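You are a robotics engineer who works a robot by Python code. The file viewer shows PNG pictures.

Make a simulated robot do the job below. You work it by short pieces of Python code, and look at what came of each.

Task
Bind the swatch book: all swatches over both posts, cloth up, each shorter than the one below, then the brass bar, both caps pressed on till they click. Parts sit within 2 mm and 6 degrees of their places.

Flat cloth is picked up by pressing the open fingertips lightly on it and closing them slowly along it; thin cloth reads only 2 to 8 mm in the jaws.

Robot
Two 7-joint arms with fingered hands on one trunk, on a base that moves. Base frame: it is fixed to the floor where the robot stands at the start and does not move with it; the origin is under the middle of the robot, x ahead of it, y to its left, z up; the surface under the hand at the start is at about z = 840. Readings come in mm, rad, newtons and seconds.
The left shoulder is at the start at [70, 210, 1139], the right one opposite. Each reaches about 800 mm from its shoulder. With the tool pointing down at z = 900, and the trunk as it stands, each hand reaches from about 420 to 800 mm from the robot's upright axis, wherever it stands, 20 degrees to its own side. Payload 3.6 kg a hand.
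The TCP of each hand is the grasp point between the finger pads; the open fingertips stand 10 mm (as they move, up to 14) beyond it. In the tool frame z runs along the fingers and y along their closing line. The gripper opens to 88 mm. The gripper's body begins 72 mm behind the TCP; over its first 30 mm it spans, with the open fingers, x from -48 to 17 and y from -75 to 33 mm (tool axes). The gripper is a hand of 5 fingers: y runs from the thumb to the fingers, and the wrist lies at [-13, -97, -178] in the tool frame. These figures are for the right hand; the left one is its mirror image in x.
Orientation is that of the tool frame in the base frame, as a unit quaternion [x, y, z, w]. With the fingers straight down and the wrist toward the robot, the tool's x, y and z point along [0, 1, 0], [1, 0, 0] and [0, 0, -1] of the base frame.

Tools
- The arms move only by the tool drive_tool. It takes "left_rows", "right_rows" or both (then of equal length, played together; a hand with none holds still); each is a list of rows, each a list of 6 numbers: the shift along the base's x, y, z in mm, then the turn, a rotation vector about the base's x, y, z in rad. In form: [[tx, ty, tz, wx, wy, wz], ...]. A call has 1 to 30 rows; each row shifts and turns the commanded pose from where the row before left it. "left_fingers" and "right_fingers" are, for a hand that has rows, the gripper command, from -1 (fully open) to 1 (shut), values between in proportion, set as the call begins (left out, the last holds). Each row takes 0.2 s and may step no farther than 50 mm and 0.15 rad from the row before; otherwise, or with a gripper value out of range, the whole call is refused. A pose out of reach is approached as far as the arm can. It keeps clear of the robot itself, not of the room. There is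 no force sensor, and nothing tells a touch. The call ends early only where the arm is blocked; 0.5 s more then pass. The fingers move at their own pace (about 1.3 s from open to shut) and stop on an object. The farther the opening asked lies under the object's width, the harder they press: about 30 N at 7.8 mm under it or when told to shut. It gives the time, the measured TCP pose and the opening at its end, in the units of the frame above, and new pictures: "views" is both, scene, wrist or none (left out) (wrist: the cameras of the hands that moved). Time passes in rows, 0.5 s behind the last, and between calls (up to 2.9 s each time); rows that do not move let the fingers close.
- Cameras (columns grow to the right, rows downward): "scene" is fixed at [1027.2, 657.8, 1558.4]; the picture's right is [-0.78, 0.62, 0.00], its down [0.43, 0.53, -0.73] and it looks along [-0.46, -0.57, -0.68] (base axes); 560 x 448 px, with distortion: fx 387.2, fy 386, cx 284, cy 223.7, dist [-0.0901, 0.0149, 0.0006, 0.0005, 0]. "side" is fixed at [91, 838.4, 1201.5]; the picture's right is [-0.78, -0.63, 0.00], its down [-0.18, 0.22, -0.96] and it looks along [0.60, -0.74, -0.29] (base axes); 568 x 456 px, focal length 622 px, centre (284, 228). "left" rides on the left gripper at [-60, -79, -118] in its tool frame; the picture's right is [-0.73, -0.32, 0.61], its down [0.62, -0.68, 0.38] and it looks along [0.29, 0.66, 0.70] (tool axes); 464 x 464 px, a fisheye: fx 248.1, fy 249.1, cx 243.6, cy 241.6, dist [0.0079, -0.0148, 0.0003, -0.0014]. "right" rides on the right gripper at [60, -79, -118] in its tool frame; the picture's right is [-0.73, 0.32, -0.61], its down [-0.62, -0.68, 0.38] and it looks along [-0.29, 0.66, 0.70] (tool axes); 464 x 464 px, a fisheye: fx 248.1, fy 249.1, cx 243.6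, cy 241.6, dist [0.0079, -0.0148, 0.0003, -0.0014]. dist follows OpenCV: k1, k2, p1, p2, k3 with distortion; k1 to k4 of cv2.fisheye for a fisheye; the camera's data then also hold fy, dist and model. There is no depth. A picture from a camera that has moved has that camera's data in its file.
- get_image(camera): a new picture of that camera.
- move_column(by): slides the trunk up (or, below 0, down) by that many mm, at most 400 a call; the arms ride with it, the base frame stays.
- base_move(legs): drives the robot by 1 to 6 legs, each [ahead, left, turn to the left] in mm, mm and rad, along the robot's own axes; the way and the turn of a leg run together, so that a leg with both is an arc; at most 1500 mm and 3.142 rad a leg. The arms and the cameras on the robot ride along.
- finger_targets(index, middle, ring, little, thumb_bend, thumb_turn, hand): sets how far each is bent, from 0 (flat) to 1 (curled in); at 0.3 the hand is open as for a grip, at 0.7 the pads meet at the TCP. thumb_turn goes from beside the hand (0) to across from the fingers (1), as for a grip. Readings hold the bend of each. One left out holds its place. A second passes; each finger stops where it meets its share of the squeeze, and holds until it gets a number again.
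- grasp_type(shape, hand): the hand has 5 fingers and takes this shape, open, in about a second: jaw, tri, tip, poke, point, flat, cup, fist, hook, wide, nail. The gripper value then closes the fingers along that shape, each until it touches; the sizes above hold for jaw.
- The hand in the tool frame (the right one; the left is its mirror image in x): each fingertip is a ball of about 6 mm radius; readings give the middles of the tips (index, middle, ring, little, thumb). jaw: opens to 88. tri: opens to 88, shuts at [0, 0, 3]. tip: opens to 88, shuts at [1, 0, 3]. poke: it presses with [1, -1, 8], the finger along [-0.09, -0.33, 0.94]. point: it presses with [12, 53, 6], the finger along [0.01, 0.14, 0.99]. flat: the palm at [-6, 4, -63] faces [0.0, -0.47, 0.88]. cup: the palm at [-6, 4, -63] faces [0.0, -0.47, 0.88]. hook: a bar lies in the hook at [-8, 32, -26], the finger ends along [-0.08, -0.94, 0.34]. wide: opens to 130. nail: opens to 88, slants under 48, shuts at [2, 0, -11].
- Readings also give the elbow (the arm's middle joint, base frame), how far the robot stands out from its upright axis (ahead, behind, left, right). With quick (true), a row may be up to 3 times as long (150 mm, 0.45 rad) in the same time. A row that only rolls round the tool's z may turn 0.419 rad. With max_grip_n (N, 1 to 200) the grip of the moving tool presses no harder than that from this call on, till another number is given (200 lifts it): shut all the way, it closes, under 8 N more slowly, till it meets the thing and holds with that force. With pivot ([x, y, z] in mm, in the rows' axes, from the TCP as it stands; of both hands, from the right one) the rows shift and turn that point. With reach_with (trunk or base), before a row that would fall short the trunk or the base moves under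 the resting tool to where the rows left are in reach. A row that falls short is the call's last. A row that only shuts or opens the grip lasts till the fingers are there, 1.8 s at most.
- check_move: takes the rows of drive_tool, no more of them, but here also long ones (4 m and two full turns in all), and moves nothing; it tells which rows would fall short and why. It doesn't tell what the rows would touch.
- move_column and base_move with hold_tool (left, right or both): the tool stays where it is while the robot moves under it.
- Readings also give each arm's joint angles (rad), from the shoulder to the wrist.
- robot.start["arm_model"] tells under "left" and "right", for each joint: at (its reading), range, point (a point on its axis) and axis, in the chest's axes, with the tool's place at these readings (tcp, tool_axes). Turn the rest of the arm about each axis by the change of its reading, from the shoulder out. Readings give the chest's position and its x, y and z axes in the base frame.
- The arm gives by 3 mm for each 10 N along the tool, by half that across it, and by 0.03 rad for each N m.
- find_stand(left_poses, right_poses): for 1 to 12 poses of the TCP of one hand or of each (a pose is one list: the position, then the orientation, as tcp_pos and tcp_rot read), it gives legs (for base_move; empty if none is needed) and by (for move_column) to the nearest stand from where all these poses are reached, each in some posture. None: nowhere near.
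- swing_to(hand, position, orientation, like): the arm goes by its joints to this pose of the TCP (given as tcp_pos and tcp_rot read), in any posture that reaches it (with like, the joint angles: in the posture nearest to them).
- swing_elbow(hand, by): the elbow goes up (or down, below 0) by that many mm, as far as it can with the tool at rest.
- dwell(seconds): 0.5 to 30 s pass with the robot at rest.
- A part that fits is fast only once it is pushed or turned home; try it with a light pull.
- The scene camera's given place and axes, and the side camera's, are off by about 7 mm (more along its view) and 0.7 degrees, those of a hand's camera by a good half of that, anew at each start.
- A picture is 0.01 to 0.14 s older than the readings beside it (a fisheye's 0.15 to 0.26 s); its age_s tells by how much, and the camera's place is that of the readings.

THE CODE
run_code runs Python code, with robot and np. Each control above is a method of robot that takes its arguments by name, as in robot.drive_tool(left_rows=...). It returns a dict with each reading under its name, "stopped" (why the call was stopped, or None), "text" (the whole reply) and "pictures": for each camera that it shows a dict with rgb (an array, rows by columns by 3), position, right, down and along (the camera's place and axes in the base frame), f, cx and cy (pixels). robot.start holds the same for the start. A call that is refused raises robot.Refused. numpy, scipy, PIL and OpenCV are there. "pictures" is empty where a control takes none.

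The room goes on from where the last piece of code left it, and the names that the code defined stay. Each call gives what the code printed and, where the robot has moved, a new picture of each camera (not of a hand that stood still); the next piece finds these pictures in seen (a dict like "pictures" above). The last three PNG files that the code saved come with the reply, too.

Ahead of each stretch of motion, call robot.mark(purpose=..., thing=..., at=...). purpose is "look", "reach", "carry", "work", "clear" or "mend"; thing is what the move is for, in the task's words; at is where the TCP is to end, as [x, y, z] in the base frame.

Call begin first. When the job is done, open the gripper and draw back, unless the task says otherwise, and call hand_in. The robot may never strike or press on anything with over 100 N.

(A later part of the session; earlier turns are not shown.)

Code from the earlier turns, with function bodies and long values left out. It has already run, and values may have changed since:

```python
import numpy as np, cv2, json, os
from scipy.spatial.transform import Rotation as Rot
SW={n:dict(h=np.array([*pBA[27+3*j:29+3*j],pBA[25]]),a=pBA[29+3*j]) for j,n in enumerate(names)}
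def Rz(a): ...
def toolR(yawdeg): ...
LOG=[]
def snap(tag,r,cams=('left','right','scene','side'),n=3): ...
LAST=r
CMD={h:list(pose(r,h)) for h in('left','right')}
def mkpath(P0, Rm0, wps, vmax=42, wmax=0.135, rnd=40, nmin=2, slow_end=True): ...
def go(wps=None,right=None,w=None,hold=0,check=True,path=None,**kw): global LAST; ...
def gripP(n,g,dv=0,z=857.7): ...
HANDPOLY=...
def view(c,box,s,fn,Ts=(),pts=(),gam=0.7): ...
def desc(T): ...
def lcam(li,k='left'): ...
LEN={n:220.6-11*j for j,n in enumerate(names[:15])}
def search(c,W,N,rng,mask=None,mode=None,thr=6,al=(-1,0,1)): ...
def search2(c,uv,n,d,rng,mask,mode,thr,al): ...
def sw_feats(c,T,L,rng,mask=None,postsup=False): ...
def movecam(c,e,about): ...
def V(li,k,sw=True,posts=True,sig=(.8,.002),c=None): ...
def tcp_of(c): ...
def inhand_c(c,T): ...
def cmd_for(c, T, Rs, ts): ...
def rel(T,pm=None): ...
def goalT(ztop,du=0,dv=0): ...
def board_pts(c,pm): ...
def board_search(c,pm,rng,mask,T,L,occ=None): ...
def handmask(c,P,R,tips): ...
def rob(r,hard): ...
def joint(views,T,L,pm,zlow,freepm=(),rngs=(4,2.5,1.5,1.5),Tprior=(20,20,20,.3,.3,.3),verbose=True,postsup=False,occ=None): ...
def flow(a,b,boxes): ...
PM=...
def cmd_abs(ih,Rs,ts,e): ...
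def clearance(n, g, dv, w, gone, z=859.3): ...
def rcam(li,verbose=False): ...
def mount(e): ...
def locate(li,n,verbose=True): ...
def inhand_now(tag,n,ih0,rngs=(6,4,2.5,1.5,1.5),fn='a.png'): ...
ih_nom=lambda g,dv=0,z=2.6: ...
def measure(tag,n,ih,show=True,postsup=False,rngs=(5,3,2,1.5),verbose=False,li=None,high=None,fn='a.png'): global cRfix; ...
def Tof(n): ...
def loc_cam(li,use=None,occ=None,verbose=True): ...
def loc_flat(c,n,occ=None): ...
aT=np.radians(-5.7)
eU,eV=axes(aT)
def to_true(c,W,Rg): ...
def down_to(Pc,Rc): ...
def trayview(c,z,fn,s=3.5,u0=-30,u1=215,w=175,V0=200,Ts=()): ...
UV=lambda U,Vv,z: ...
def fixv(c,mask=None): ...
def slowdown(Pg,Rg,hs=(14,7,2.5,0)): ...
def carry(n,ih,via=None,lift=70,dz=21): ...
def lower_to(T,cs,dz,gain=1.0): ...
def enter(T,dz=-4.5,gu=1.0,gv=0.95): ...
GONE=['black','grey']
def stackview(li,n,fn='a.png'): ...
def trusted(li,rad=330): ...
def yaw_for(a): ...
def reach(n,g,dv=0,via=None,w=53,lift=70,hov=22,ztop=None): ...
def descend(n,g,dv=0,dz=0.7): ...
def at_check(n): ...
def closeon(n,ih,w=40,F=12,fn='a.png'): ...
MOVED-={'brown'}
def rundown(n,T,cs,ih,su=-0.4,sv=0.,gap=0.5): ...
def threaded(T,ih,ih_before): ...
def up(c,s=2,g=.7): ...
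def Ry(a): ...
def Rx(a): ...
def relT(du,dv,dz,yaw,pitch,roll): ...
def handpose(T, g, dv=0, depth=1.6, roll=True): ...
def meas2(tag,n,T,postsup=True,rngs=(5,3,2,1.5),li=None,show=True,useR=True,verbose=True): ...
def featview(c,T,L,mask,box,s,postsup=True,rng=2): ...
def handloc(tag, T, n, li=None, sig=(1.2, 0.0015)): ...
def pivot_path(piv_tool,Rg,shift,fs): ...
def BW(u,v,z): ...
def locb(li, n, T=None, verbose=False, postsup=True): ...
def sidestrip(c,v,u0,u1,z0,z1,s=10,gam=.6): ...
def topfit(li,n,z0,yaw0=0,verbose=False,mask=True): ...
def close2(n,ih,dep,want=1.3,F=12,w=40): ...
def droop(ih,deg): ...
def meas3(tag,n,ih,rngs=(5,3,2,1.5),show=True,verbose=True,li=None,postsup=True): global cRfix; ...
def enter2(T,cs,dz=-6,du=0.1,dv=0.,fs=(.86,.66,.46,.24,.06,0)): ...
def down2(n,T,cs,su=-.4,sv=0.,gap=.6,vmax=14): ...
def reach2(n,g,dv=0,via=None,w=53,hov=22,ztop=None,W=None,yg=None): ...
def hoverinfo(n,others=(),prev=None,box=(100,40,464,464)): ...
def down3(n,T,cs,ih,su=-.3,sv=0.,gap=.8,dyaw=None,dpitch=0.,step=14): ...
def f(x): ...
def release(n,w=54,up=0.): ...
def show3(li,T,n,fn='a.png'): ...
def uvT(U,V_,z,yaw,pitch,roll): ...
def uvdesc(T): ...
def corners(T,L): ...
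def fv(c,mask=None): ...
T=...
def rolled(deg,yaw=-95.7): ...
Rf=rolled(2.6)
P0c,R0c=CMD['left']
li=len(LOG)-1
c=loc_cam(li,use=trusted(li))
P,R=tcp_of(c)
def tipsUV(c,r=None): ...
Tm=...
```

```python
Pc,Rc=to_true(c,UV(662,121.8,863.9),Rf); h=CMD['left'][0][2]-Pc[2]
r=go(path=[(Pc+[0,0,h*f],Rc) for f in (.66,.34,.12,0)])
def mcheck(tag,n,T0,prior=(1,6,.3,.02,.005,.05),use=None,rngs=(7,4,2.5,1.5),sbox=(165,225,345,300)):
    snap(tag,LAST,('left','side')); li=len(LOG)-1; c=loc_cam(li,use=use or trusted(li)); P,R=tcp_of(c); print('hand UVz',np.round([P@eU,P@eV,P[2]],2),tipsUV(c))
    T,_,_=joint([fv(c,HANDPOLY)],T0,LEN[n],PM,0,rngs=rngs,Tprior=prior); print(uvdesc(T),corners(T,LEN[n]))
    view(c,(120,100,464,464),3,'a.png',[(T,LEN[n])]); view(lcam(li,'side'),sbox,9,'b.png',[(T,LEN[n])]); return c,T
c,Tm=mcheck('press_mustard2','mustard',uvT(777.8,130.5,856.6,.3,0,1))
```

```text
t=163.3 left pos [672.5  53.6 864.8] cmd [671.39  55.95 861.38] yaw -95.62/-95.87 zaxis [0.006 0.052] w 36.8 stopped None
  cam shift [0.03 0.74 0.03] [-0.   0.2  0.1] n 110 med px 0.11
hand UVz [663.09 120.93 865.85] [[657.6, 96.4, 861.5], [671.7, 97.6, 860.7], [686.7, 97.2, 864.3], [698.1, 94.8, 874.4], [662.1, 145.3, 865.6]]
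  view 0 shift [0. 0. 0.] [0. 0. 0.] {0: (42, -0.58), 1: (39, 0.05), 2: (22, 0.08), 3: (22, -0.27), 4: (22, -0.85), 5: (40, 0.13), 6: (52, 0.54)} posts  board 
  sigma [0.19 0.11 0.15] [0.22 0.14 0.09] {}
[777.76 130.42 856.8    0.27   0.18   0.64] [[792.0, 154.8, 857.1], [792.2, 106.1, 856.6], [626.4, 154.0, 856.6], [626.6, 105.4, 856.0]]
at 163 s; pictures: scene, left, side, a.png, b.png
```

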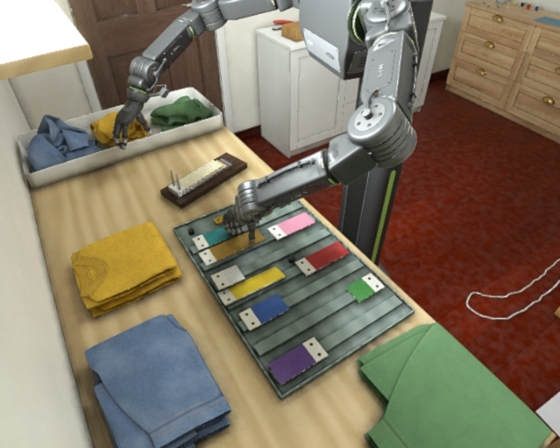

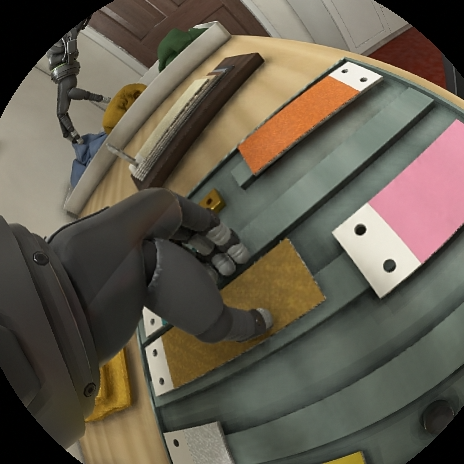

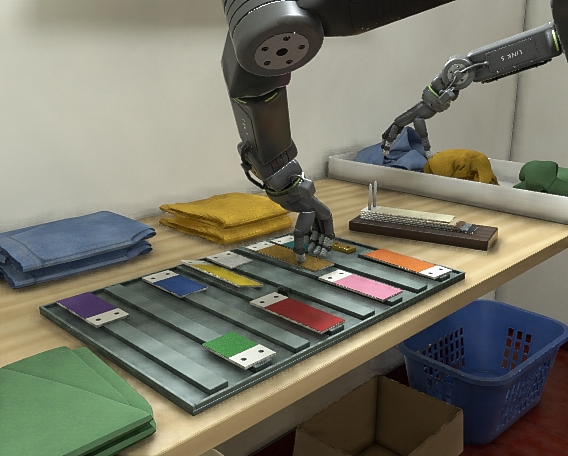

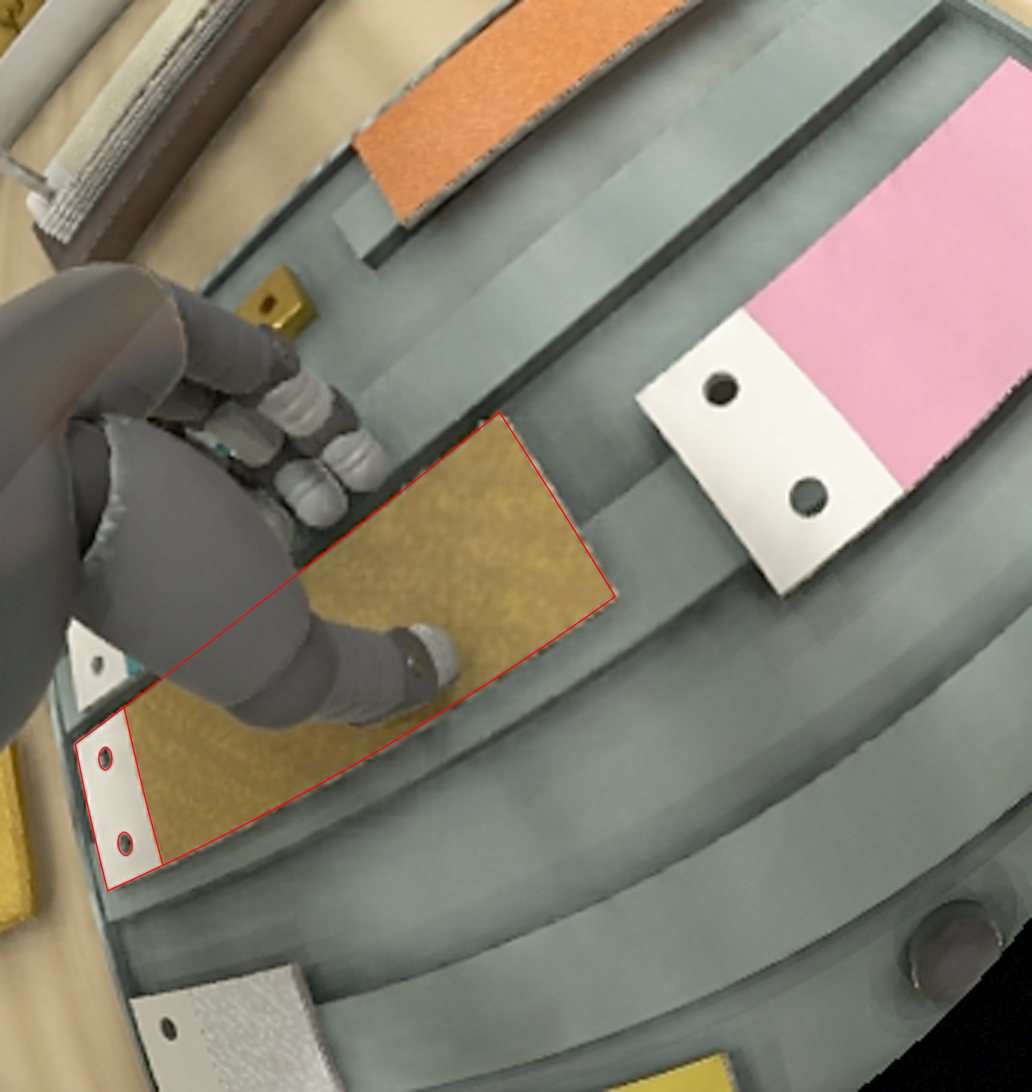

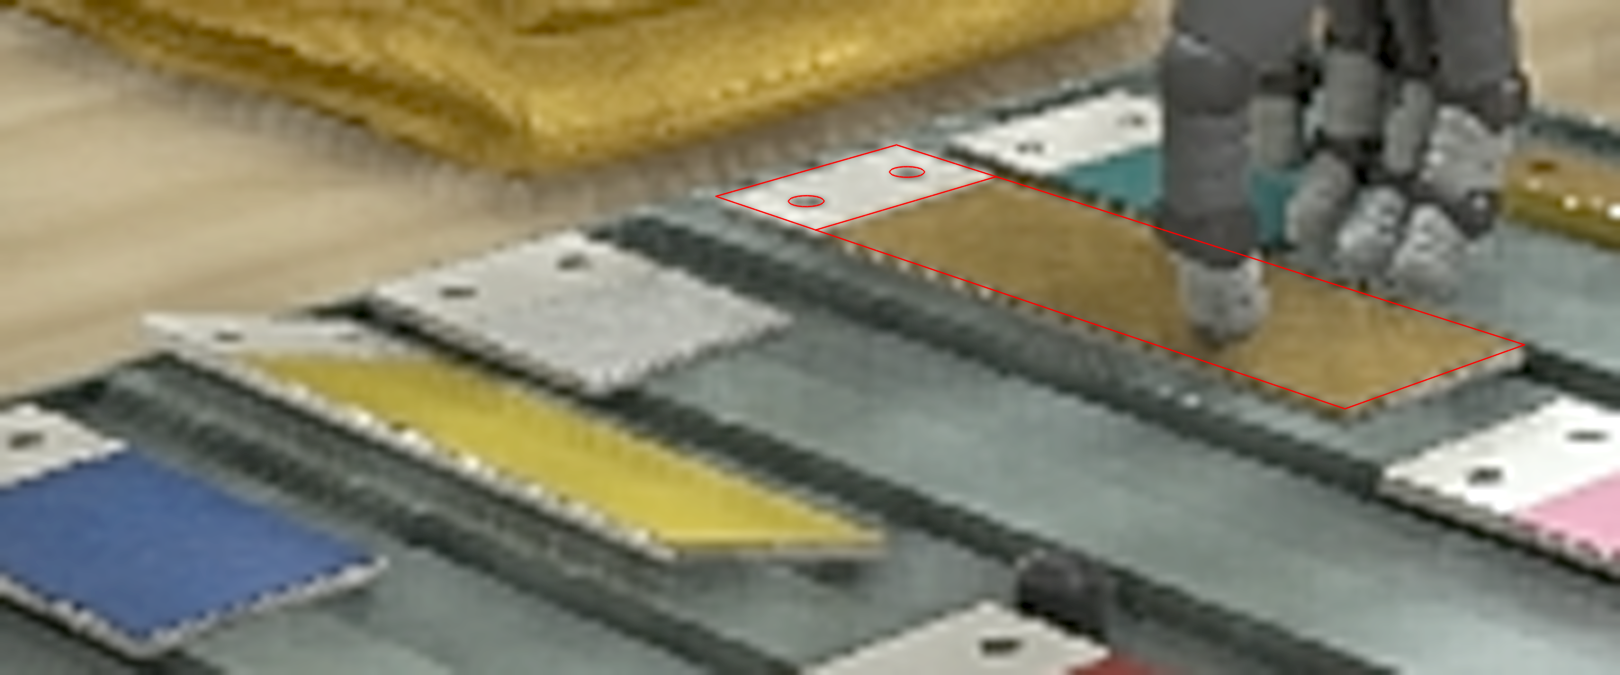

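```python
Rg=Rot.from_rotvec(np.radians(3.5)*eU).as_matrix()@CMD['left'][1]
r=go(path=pivot_path(np.array([0,-24,9.]),Rg,19*eV+[0,0,.5],[(0,.1),(.2,.24),(.6,.42),(1,.64),(1,.86),(1,1)]))
c,Tm=mcheck('push_mustard','mustard',uvT(777.8,144,856.6,.3,0,0),prior=(2,6,.3,.05,.005,.03),rngs=(10,7,4,2.5,1.5))
```

```text
t=165.2 left pos [674.5  71.7 863.1] cmd [673.23  74.43 860.37] yaw -95.73/-95.87 zaxis [0.013 0.105] w 38.5 stopped None
  cam shift [-0.31 -0.36 -0.56] [-0.3 -0.3  1.5] n 119 med px 0.17
hand UVz [663.67 139.09 862.17] [[658.1, 114.9, 856.5], [672.2, 116.0, 855.8], [687.2, 115.3, 859.4], [698.6, 112.4, 869.4], [664.8, 166.5, 862.7]]
  view 0 shift [0. 0. 0.] [0. 0. 0.] {0: (38, -0.94), 1: (34, 0.03), 2: (22, -0.02), 3: (22, -0.27), 4: (22, -0.51), 5: (40, 0.16), 6: (49, 0.3)} posts  board 
  sigma [0.18 0.1  0.14] [0.23 0.14 0.09] {}
[778.88 144.92 857.18   0.41   0.18  -2.02] [[793.1, 169.4, 856.4], [793.4, 120.7, 858.1], [627.5, 168.2, 855.8], [627.8, 119.5, 857.6]]
at 165 s; pictures: scene, left, side, a.png, b.png
```

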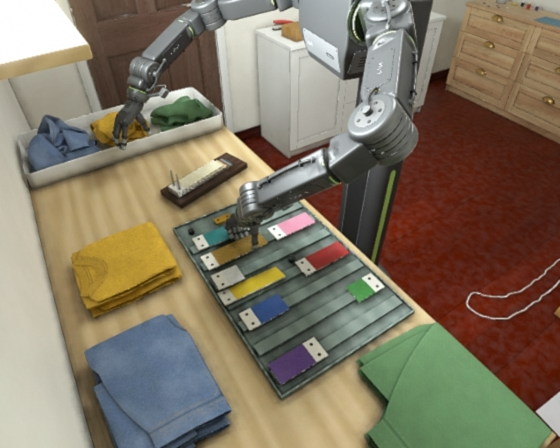

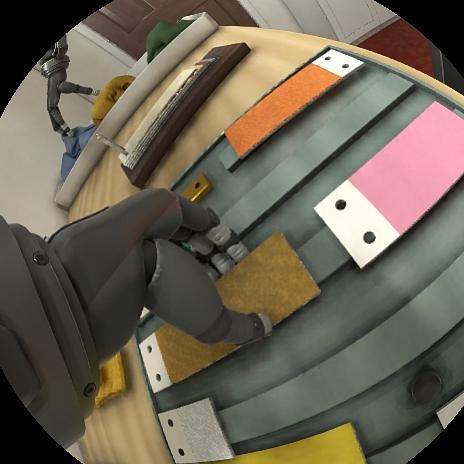

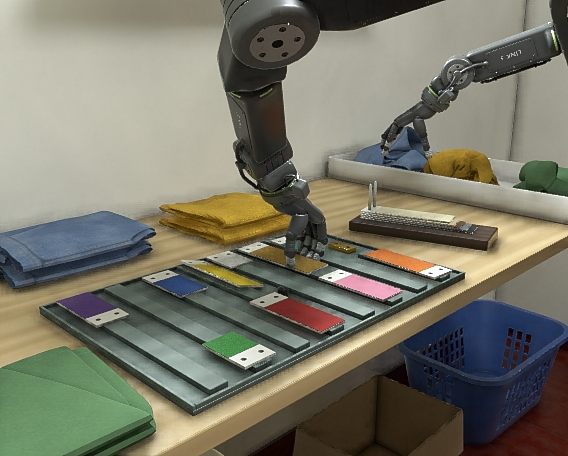

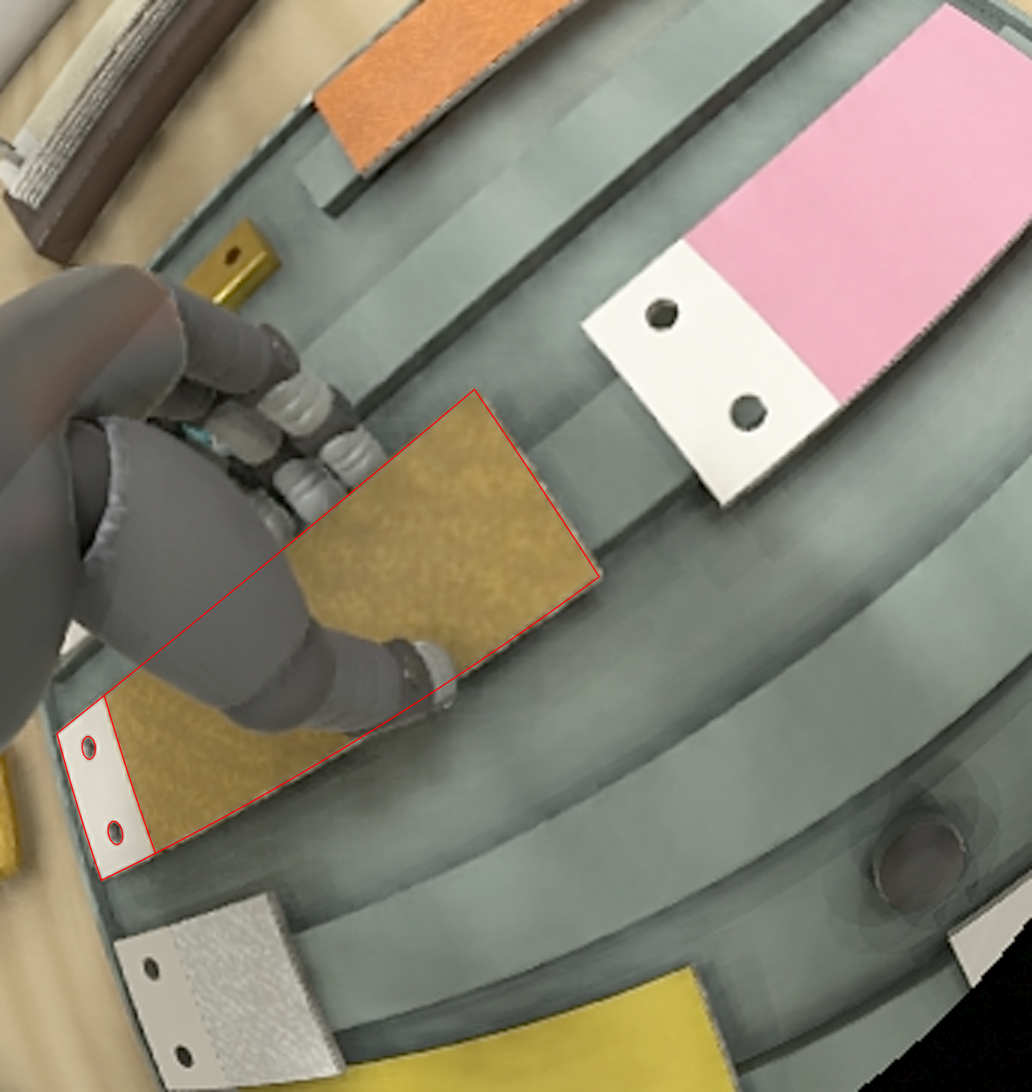

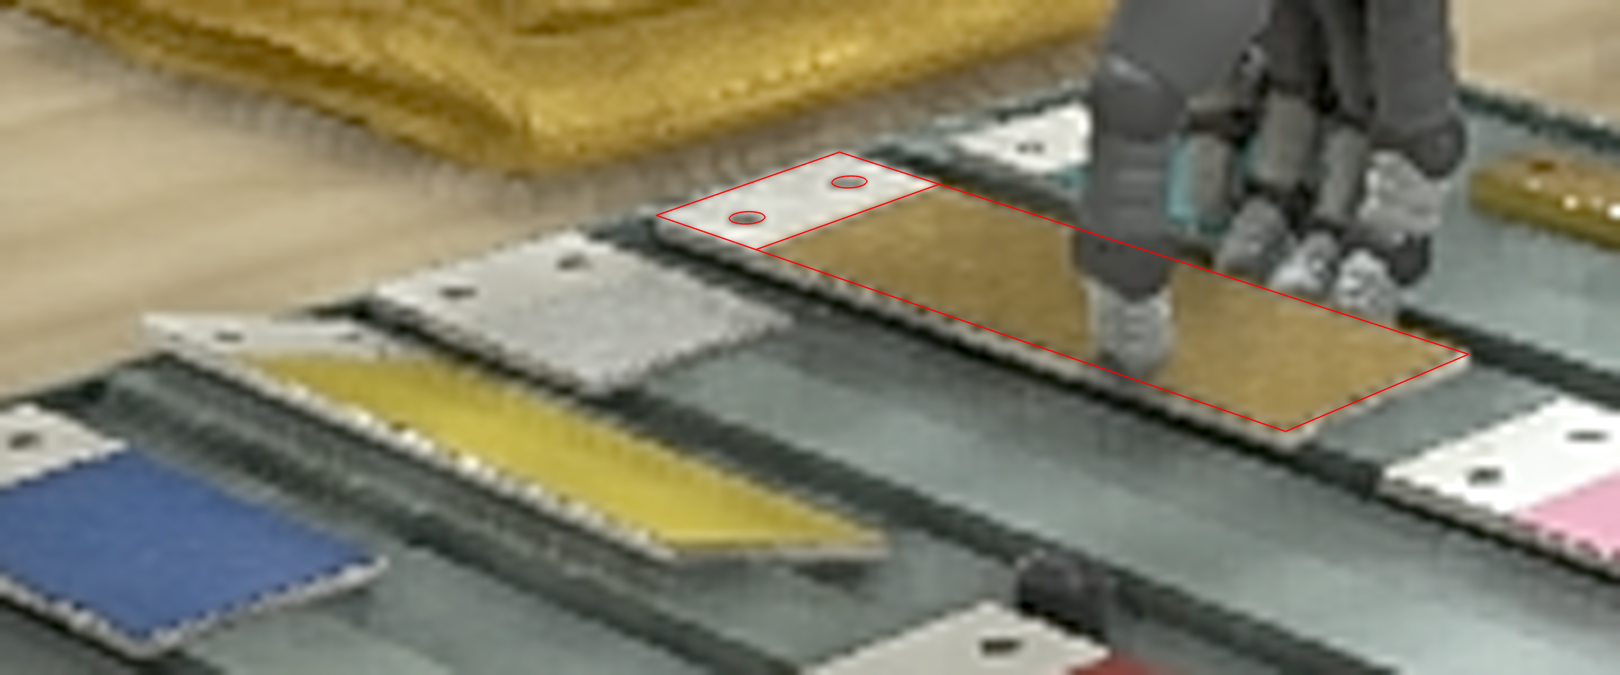

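```python
SW['mustard']=dict(h=UV(778.9,144.9,856.6),a=aT+np.radians(.4))
n='mustard'; W=gripP(n,26,0,858); P0c,R0c=CMD['left']
robot.mark(purpose='reach',thing='mustard swatch',at=[float(v) for v in W])
path=[(P0c+[0,0,.5],R0c),(P0c+[0,0,2],R0c)]+mkpath(P0c+[0,0,2],R0c,[(P0c+[0,0,24],R0c),(W+[0,0,26],yaw_for(SW[n]['a'])),(W+[0,0,16],yaw_for(SW[n]['a']))],vmax=32,rnd=12)
r=go(path=path,w=53)
c,T=hoverinfo('mustard',('teal','white','pink'))
```

```text
t=167.9 left pos [762.8  67.5 876.2] cmd [763.55  69.23 874.  ] yaw -94.93/-95.30 zaxis [-0.006  0.   ] w 52.2 stopped None
  cam shift [0.73 0.18 0.14] [-0.1  0.4  0.3] n 65 med px 0.13
mustard holes [789.29  67.36 856.6 ] yaw -5.24 pitch(head up) 0.00 roll(left up) 0.00 [-0.15  0.53  0.  ] track [ 0.11 -0.73  2.09]
at 168 s; pictures: scene, left, side, a.png
```

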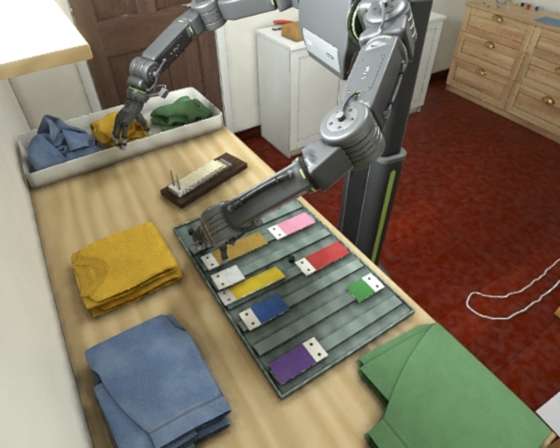

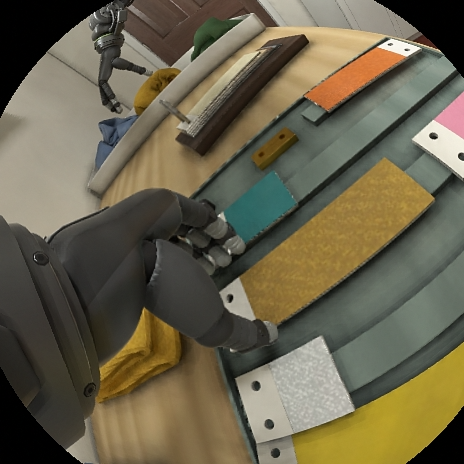

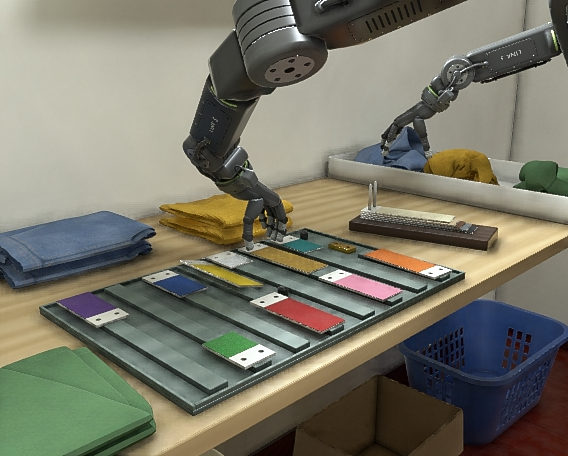

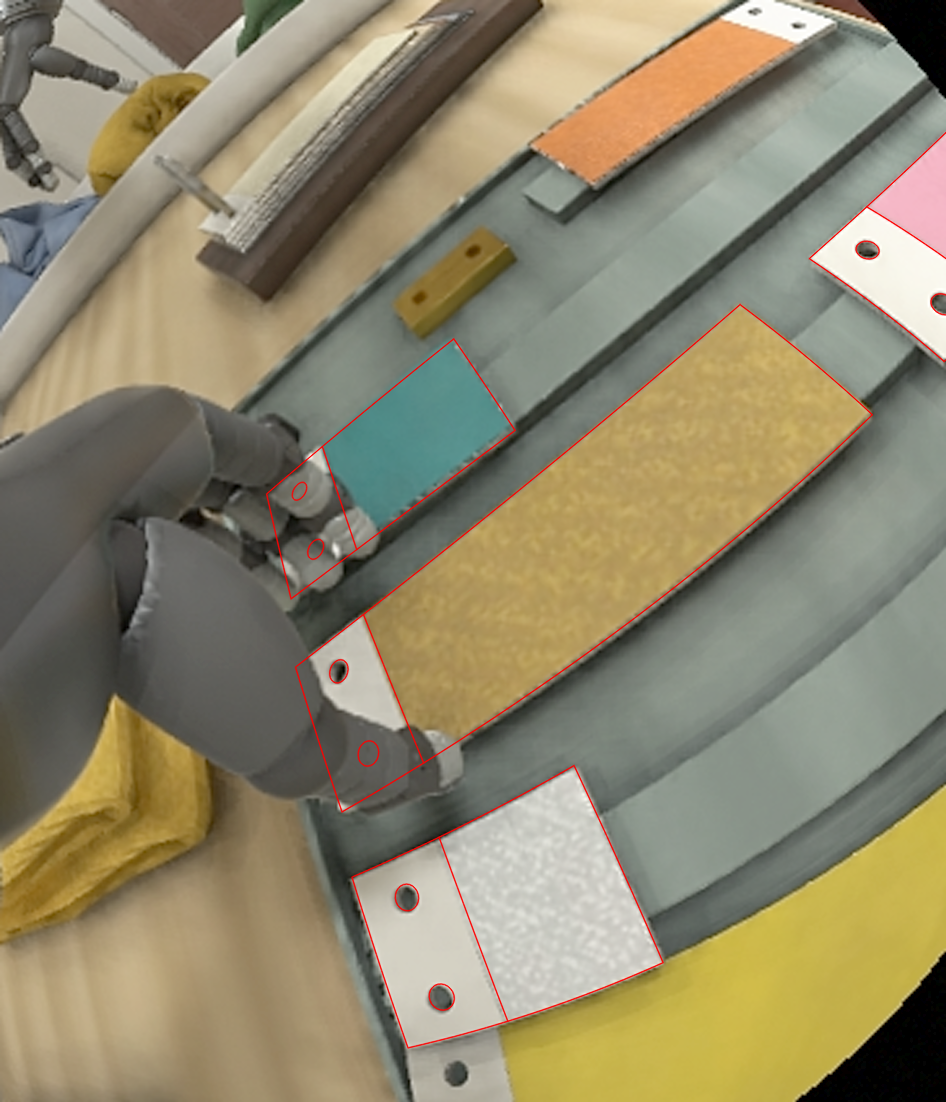

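```python
for m in('teal','white','mustard'):
    T_,e=loc_flat(c,m); SW[m]=dict(h=T_[1],a=SW[m]['a']+e[2]); print(m,uvdesc(T_),e.round(3))
MOVED.difference_update({'teal','white','mustard','orange'}); print(MOVED)
print(clearance('mustard',26,0,53,GONE+['yellow']))
IH,dep=descend('mustard',26,0,dz=2.1)
if 0.3<dep<2.9 and abs(IH[1][1])<2.6: IH=close2('mustard',IH,dep,want=1.6,F=15)
```

```text
teal [771.52  74.19 856.6   -2.36   0.     0.  ] [-0.062 -0.441  0.016]
white [783.66 212.93 856.6   -1.96   0.     0.  ] [ 0.676  0.28  -0.001]
mustard [778.69 145.42 856.6    0.46   0.     0.  ] [-0.154  0.534  0.001]
{'yellow'}
([(7.2, 'teal'), (7.8, 'teal'), (8.5, 'teal'), (5.9, 'white')], 'own', 2.1, 2.1)
  cam shift [0.8  0.17 0.09] [-0.3  1.5 -0.1] n 454 med px 0.13
   mustard holes [789.29  67.39 856.6 ] yaw -5.22 pitch(head up) 0.00 roll(left up) 0.00 [0.006 0.034 0.   ] track [ 0.17 -0.74  2.04]
t=169.2 left pos [763.9  67.6 855.7] cmd [763.23  70.49 856.06] yaw -95.62/-95.56 zaxis [ 0.006 -0.   ] w 52.2 stopped None
  cam shift [ 1.56  0.8  -0.3 ] [-0.1 -1.3  1.3] n 395 med px 0.14
   at: depth 0.07 reading depth -0.90 inhand [25.17 -1.06  0.23] moved [0.   0.16 0.  ]
at 169 s; pictures: scene, left, side, a.png
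```

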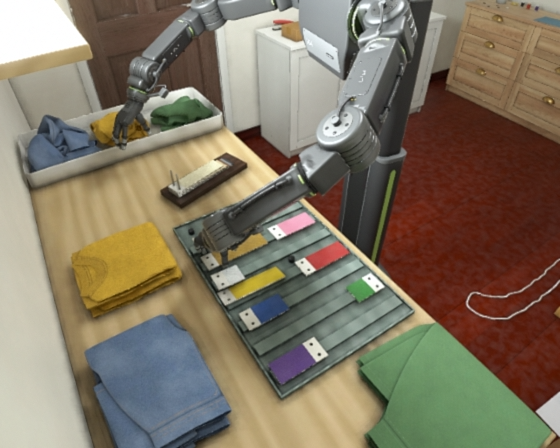

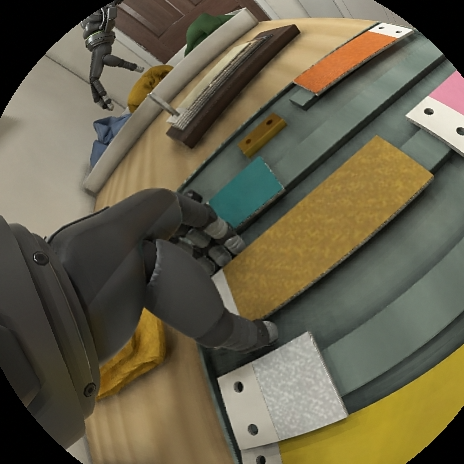

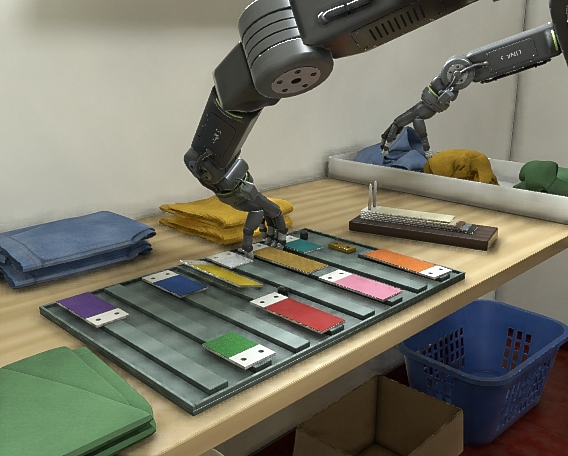

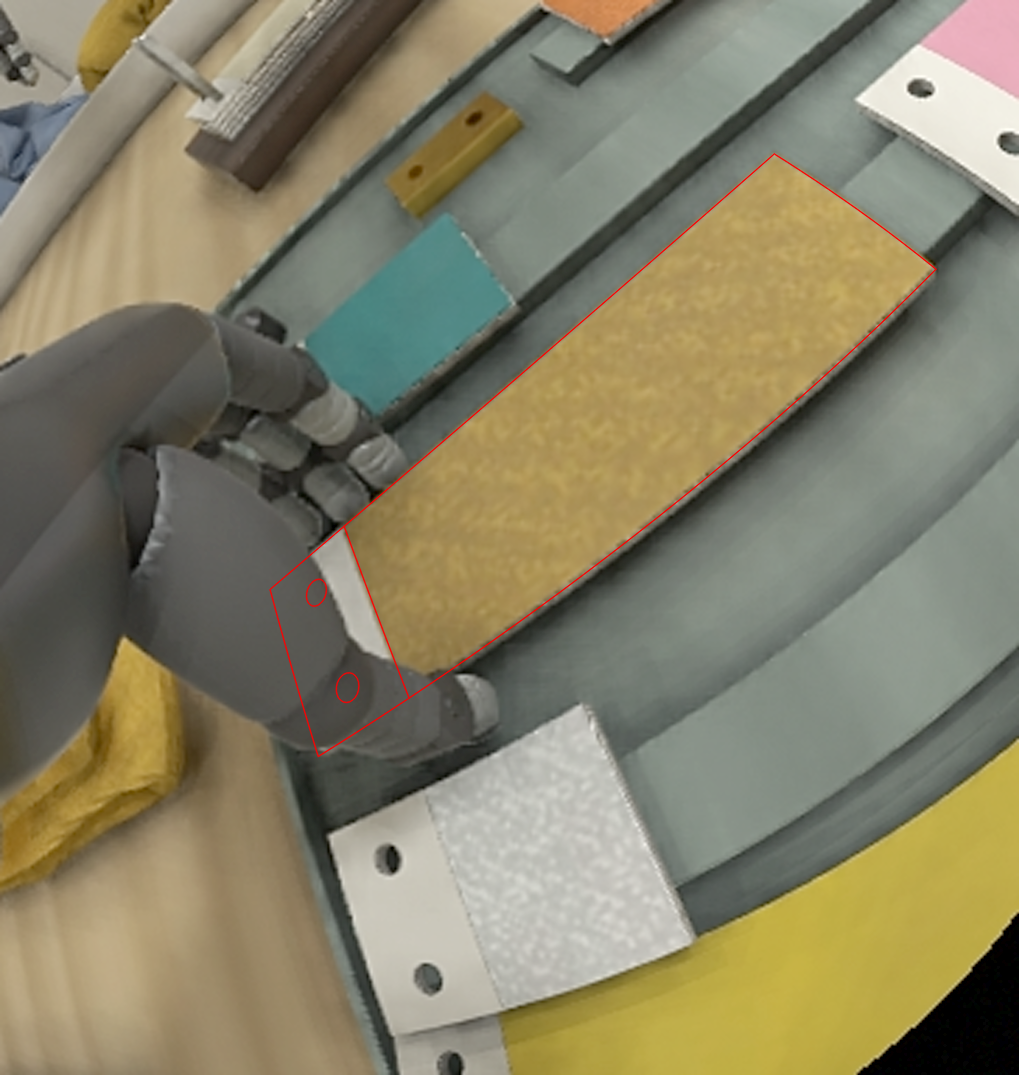

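```python
def setdepth(n,dep,want=1.6):
    d=want-dep
    if abs(d)<.45: return None
    P0c,R0c=CMD['left']; go(path=[(P0c+[0,0,d+(.4 if d>0 else 0)],R0c)],check=False); return at_check(n)
def close3(n,ih,F=15,w=40):
    go([],w=w,hold=1,check=False,max_grip_n=F)
    g=ih[1][0]; return inhand_now('grip_'+n,n,(Rz(-0.01)@np.diag([1.,-1,-1]),np.array([g,-1,0.8])),rngs=(5,3,2,1.5))
o=setdepth('mustard',dep)
if o: IH,dep=o
if .9<dep<2.4: IH=close3('mustard',IH)
```

```text
t=169.8 left pos [764.   66.8 857.7] cmd [763.23  70.49 857.98] yaw -95.62/-95.56 zaxis [ 0.006 -0.   ] w 52.2 stopped None
  cam shift [ 1.03  0.34 -2.22] [-0.1 -1.1  0.1] n 390 med px 0.14
   at: depth -0.31 reading depth 1.10 inhand [24.98 -1.44 -0.13] moved [-0.01  0.23  0.  ]
at 170 s; pictures: scene, side, a.png
```

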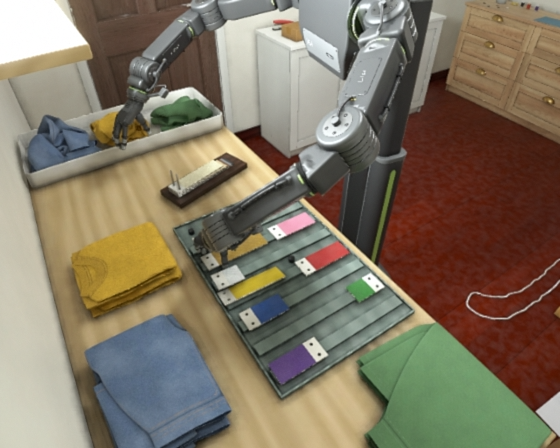

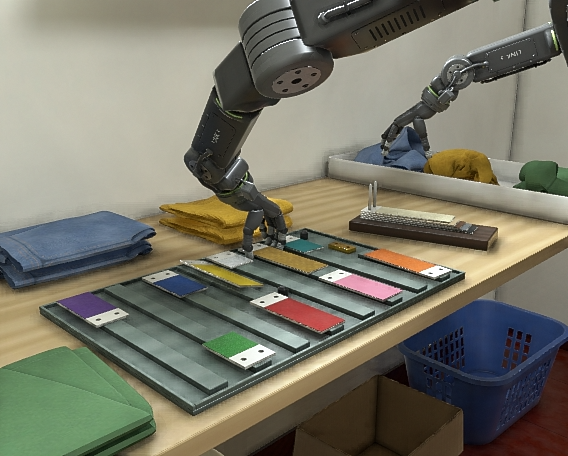

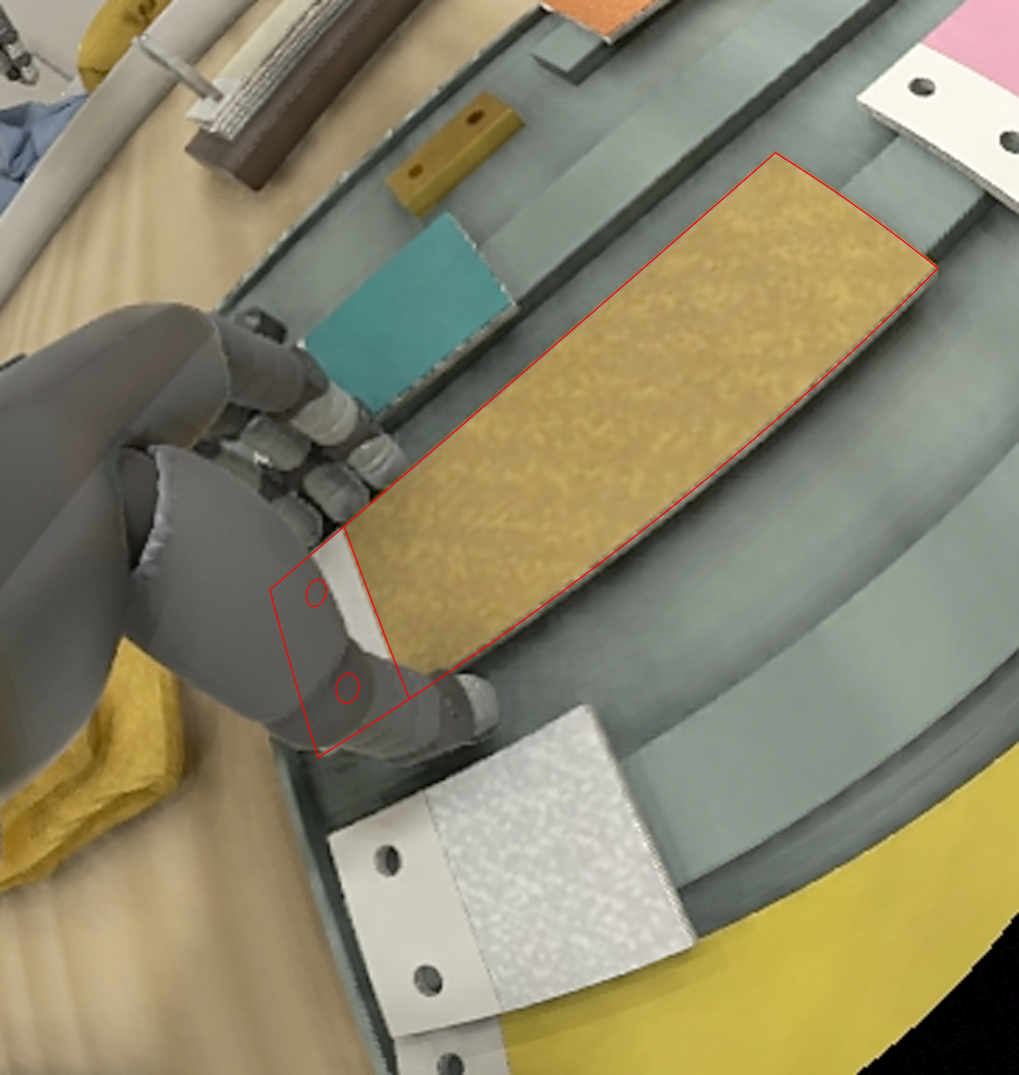

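```python
P0c,R0c=CMD['left']; go(path=[(P0c+[0,0,1.8],R0c)],check=False); IH,dep=at_check('mustard')
if .9<dep<2.4: IH=close3('mustard',IH)
```

```text
t=170.6 left pos [763.3  68.3 860.8] cmd [763.23  70.49 859.78] yaw -95.50/-95.56 zaxis [ 0.006 -0.   ] w 52.2 stopped None
  cam shift [-0.13  0.86 -1.17] [ 0.3 -1.4  1.3] n 401 med px 0.16
   at: depth 2.95 reading depth 4.20 inhand [24.71 -0.83  3.11] moved [0.04 0.27 0.  ]
at 171 s; pictures: scene, left, side, a.png
```

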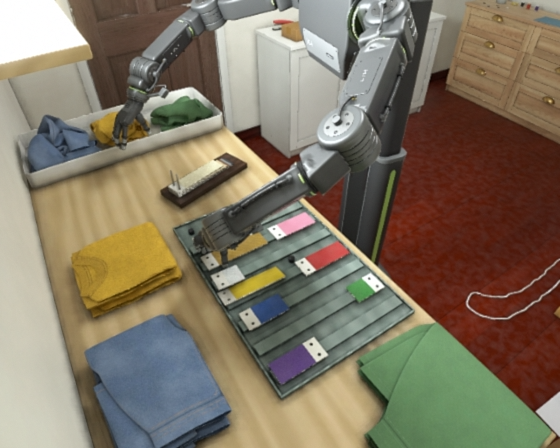

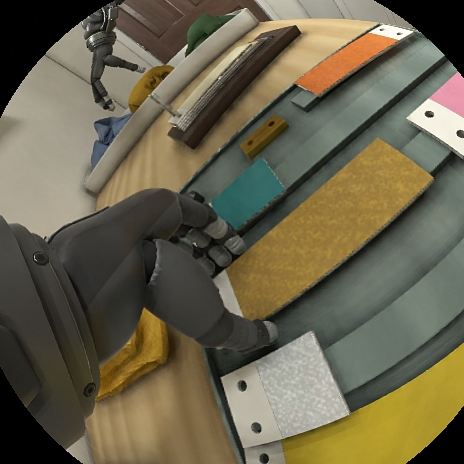

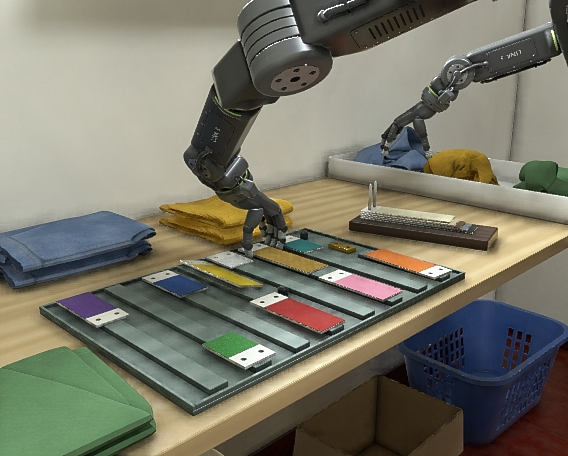

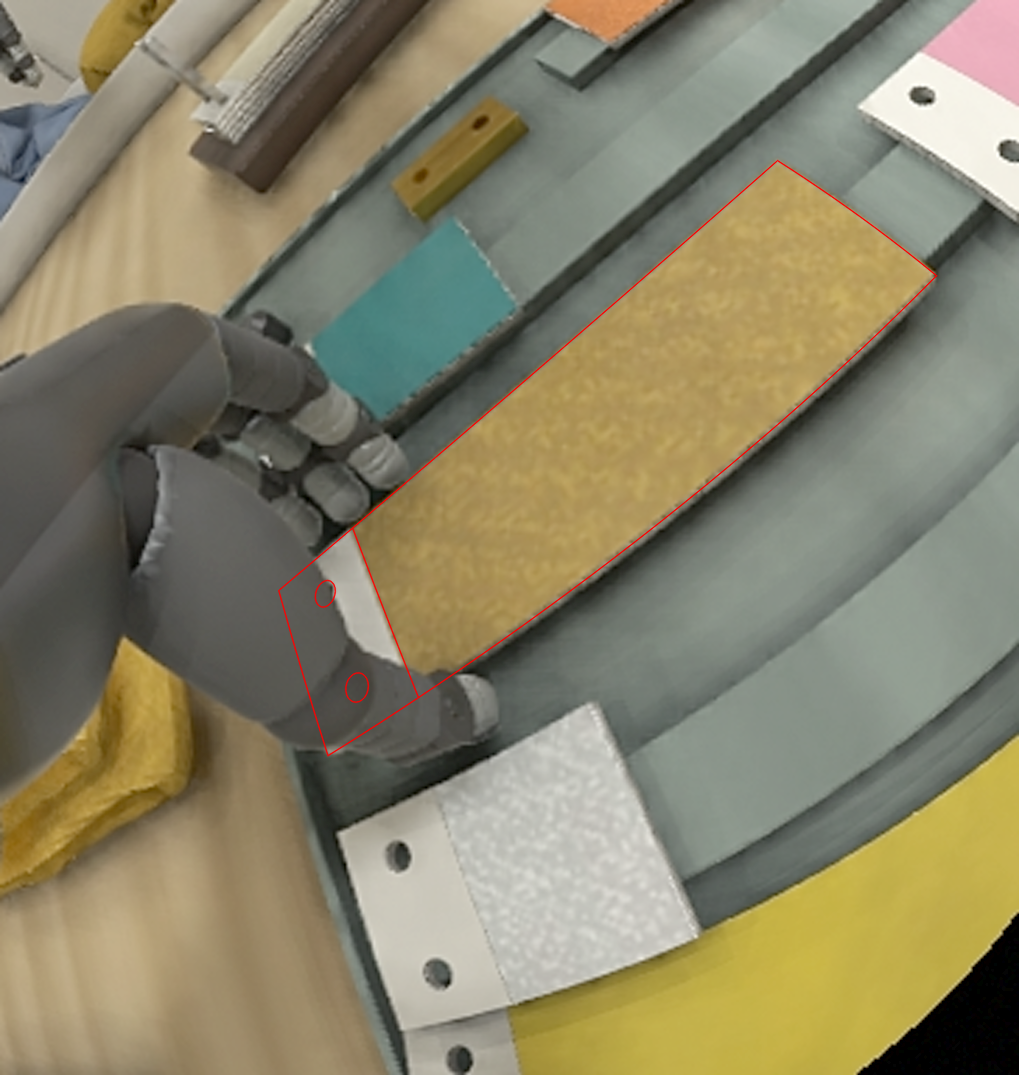

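```python
P0c,R0c=CMD['left']; go(path=[(P0c-[0,0,1.4],R0c)],hold=1,check=False); IH,dep=at_check('mustard')
if .7<dep<2.7: IH=close3('mustard',IH)
```

```text
t=171.2 left pos [764.   67.7 859.2] cmd [763.23  70.49 858.38] yaw -95.62/-95.56 zaxis [ 0.006 -0.   ] w 52.2 stopped None
  cam shift [ 0.09 -0.12 -0.1 ] [-0.  -0.7  1.7] n 402 med px 0.16
   at: depth 3.14 reading depth 2.60 inhand [24.71 -0.88  3.3 ] moved [0.01 0.25 0.  ]
at 171 s; pictures: scene, side, a.png
```

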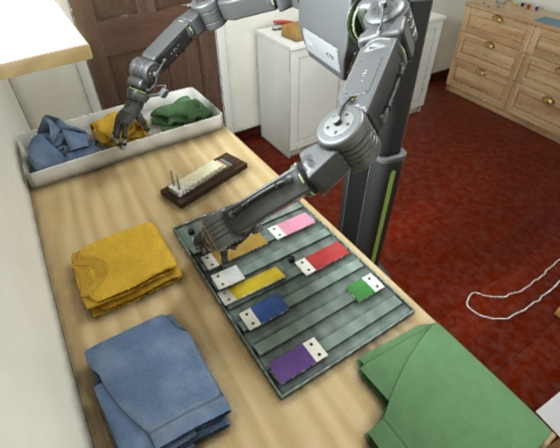

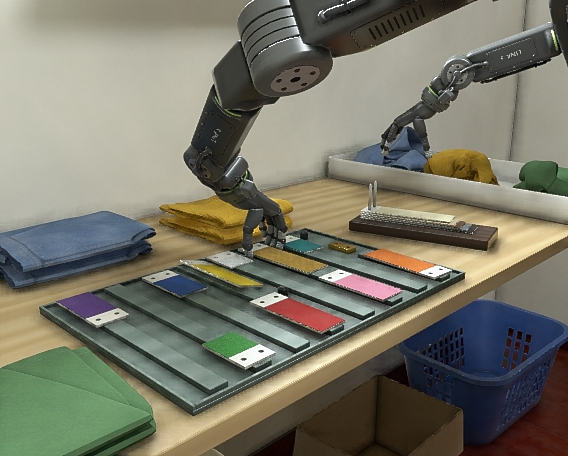

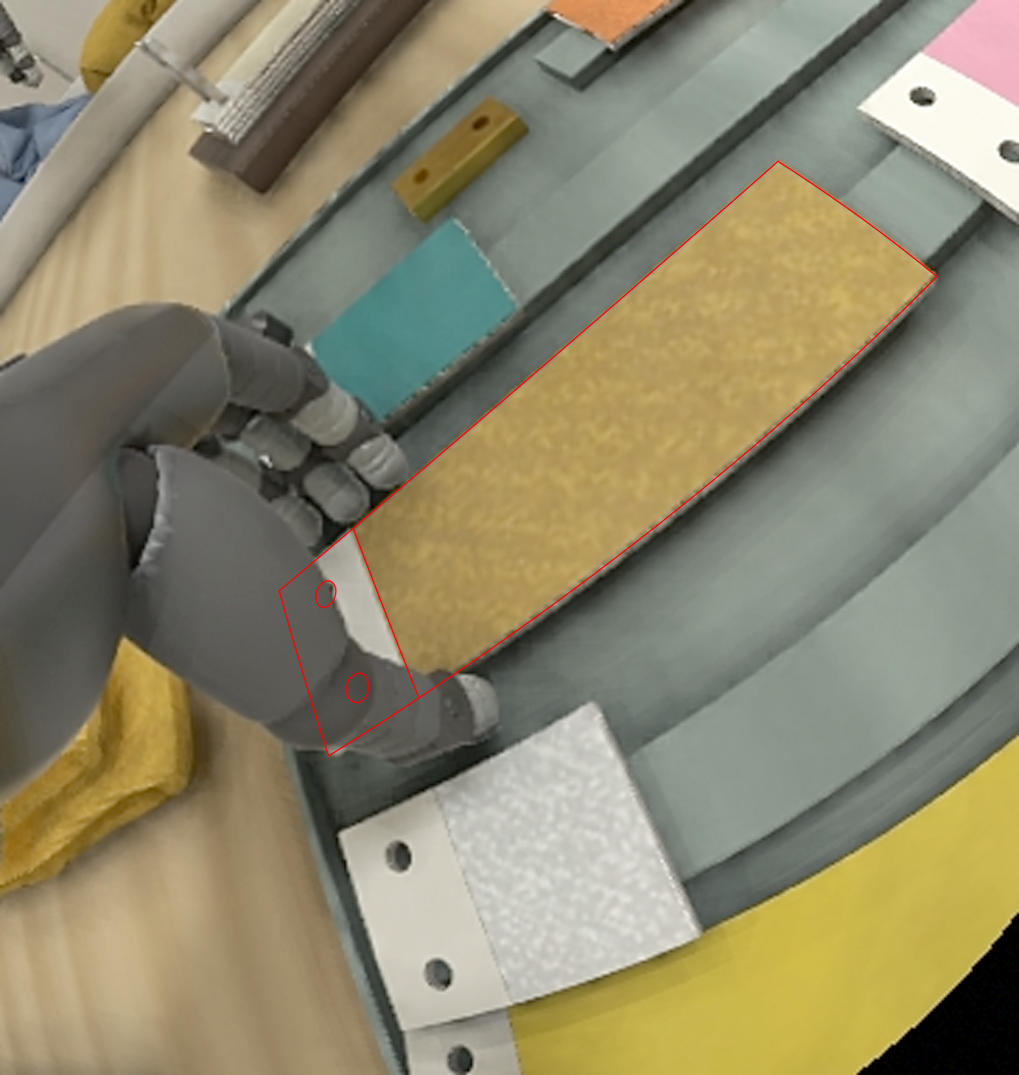

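```python
P0c,R0c=CMD['left']; go(path=[(P0c-[0,0,.8],R0c)],hold=1,check=False); IH,dep=at_check('mustard')
if .4<dep<2.7: IH=close3('mustard',IH)
```

```text
t=171.8 left pos [763.8  67.8 858. ] cmd [763.23  70.49 857.58] yaw -95.62/-95.56 zaxis [ 0.006 -0.   ] w 52.2 stopped None
  cam shift [ 0.41  0.04 -0.42] [ 0.4 -1.1  1.8] n 399 med px 0.16
   at: depth 1.42 reading depth 1.40 inhand [25.12  0.06  1.56] moved [0.02 0.25 0.  ]
t=173.1 left pos [763.7  67.4 858.2] cmd [763.23  70.49 857.58] yaw -95.62/-95.56 zaxis [ 0.006 -0.   ] w 41.6 stopped None
grip_mustard inhand [28.77  5.4   7.91] yaw,pitch,roll [ 4.14  7.68 -0.27] at grip y,z [3.33 4.06] tips [[-4.7, 27.4, 3.8], [9.6, 26.9, 3.0], [23.7, 27.0, 0.4], [34.8, 22.9, -10.0], [-1.1, -27.4, 3.0]] 41.6
at 173 s; pictures: scene, left, side, a.png
```

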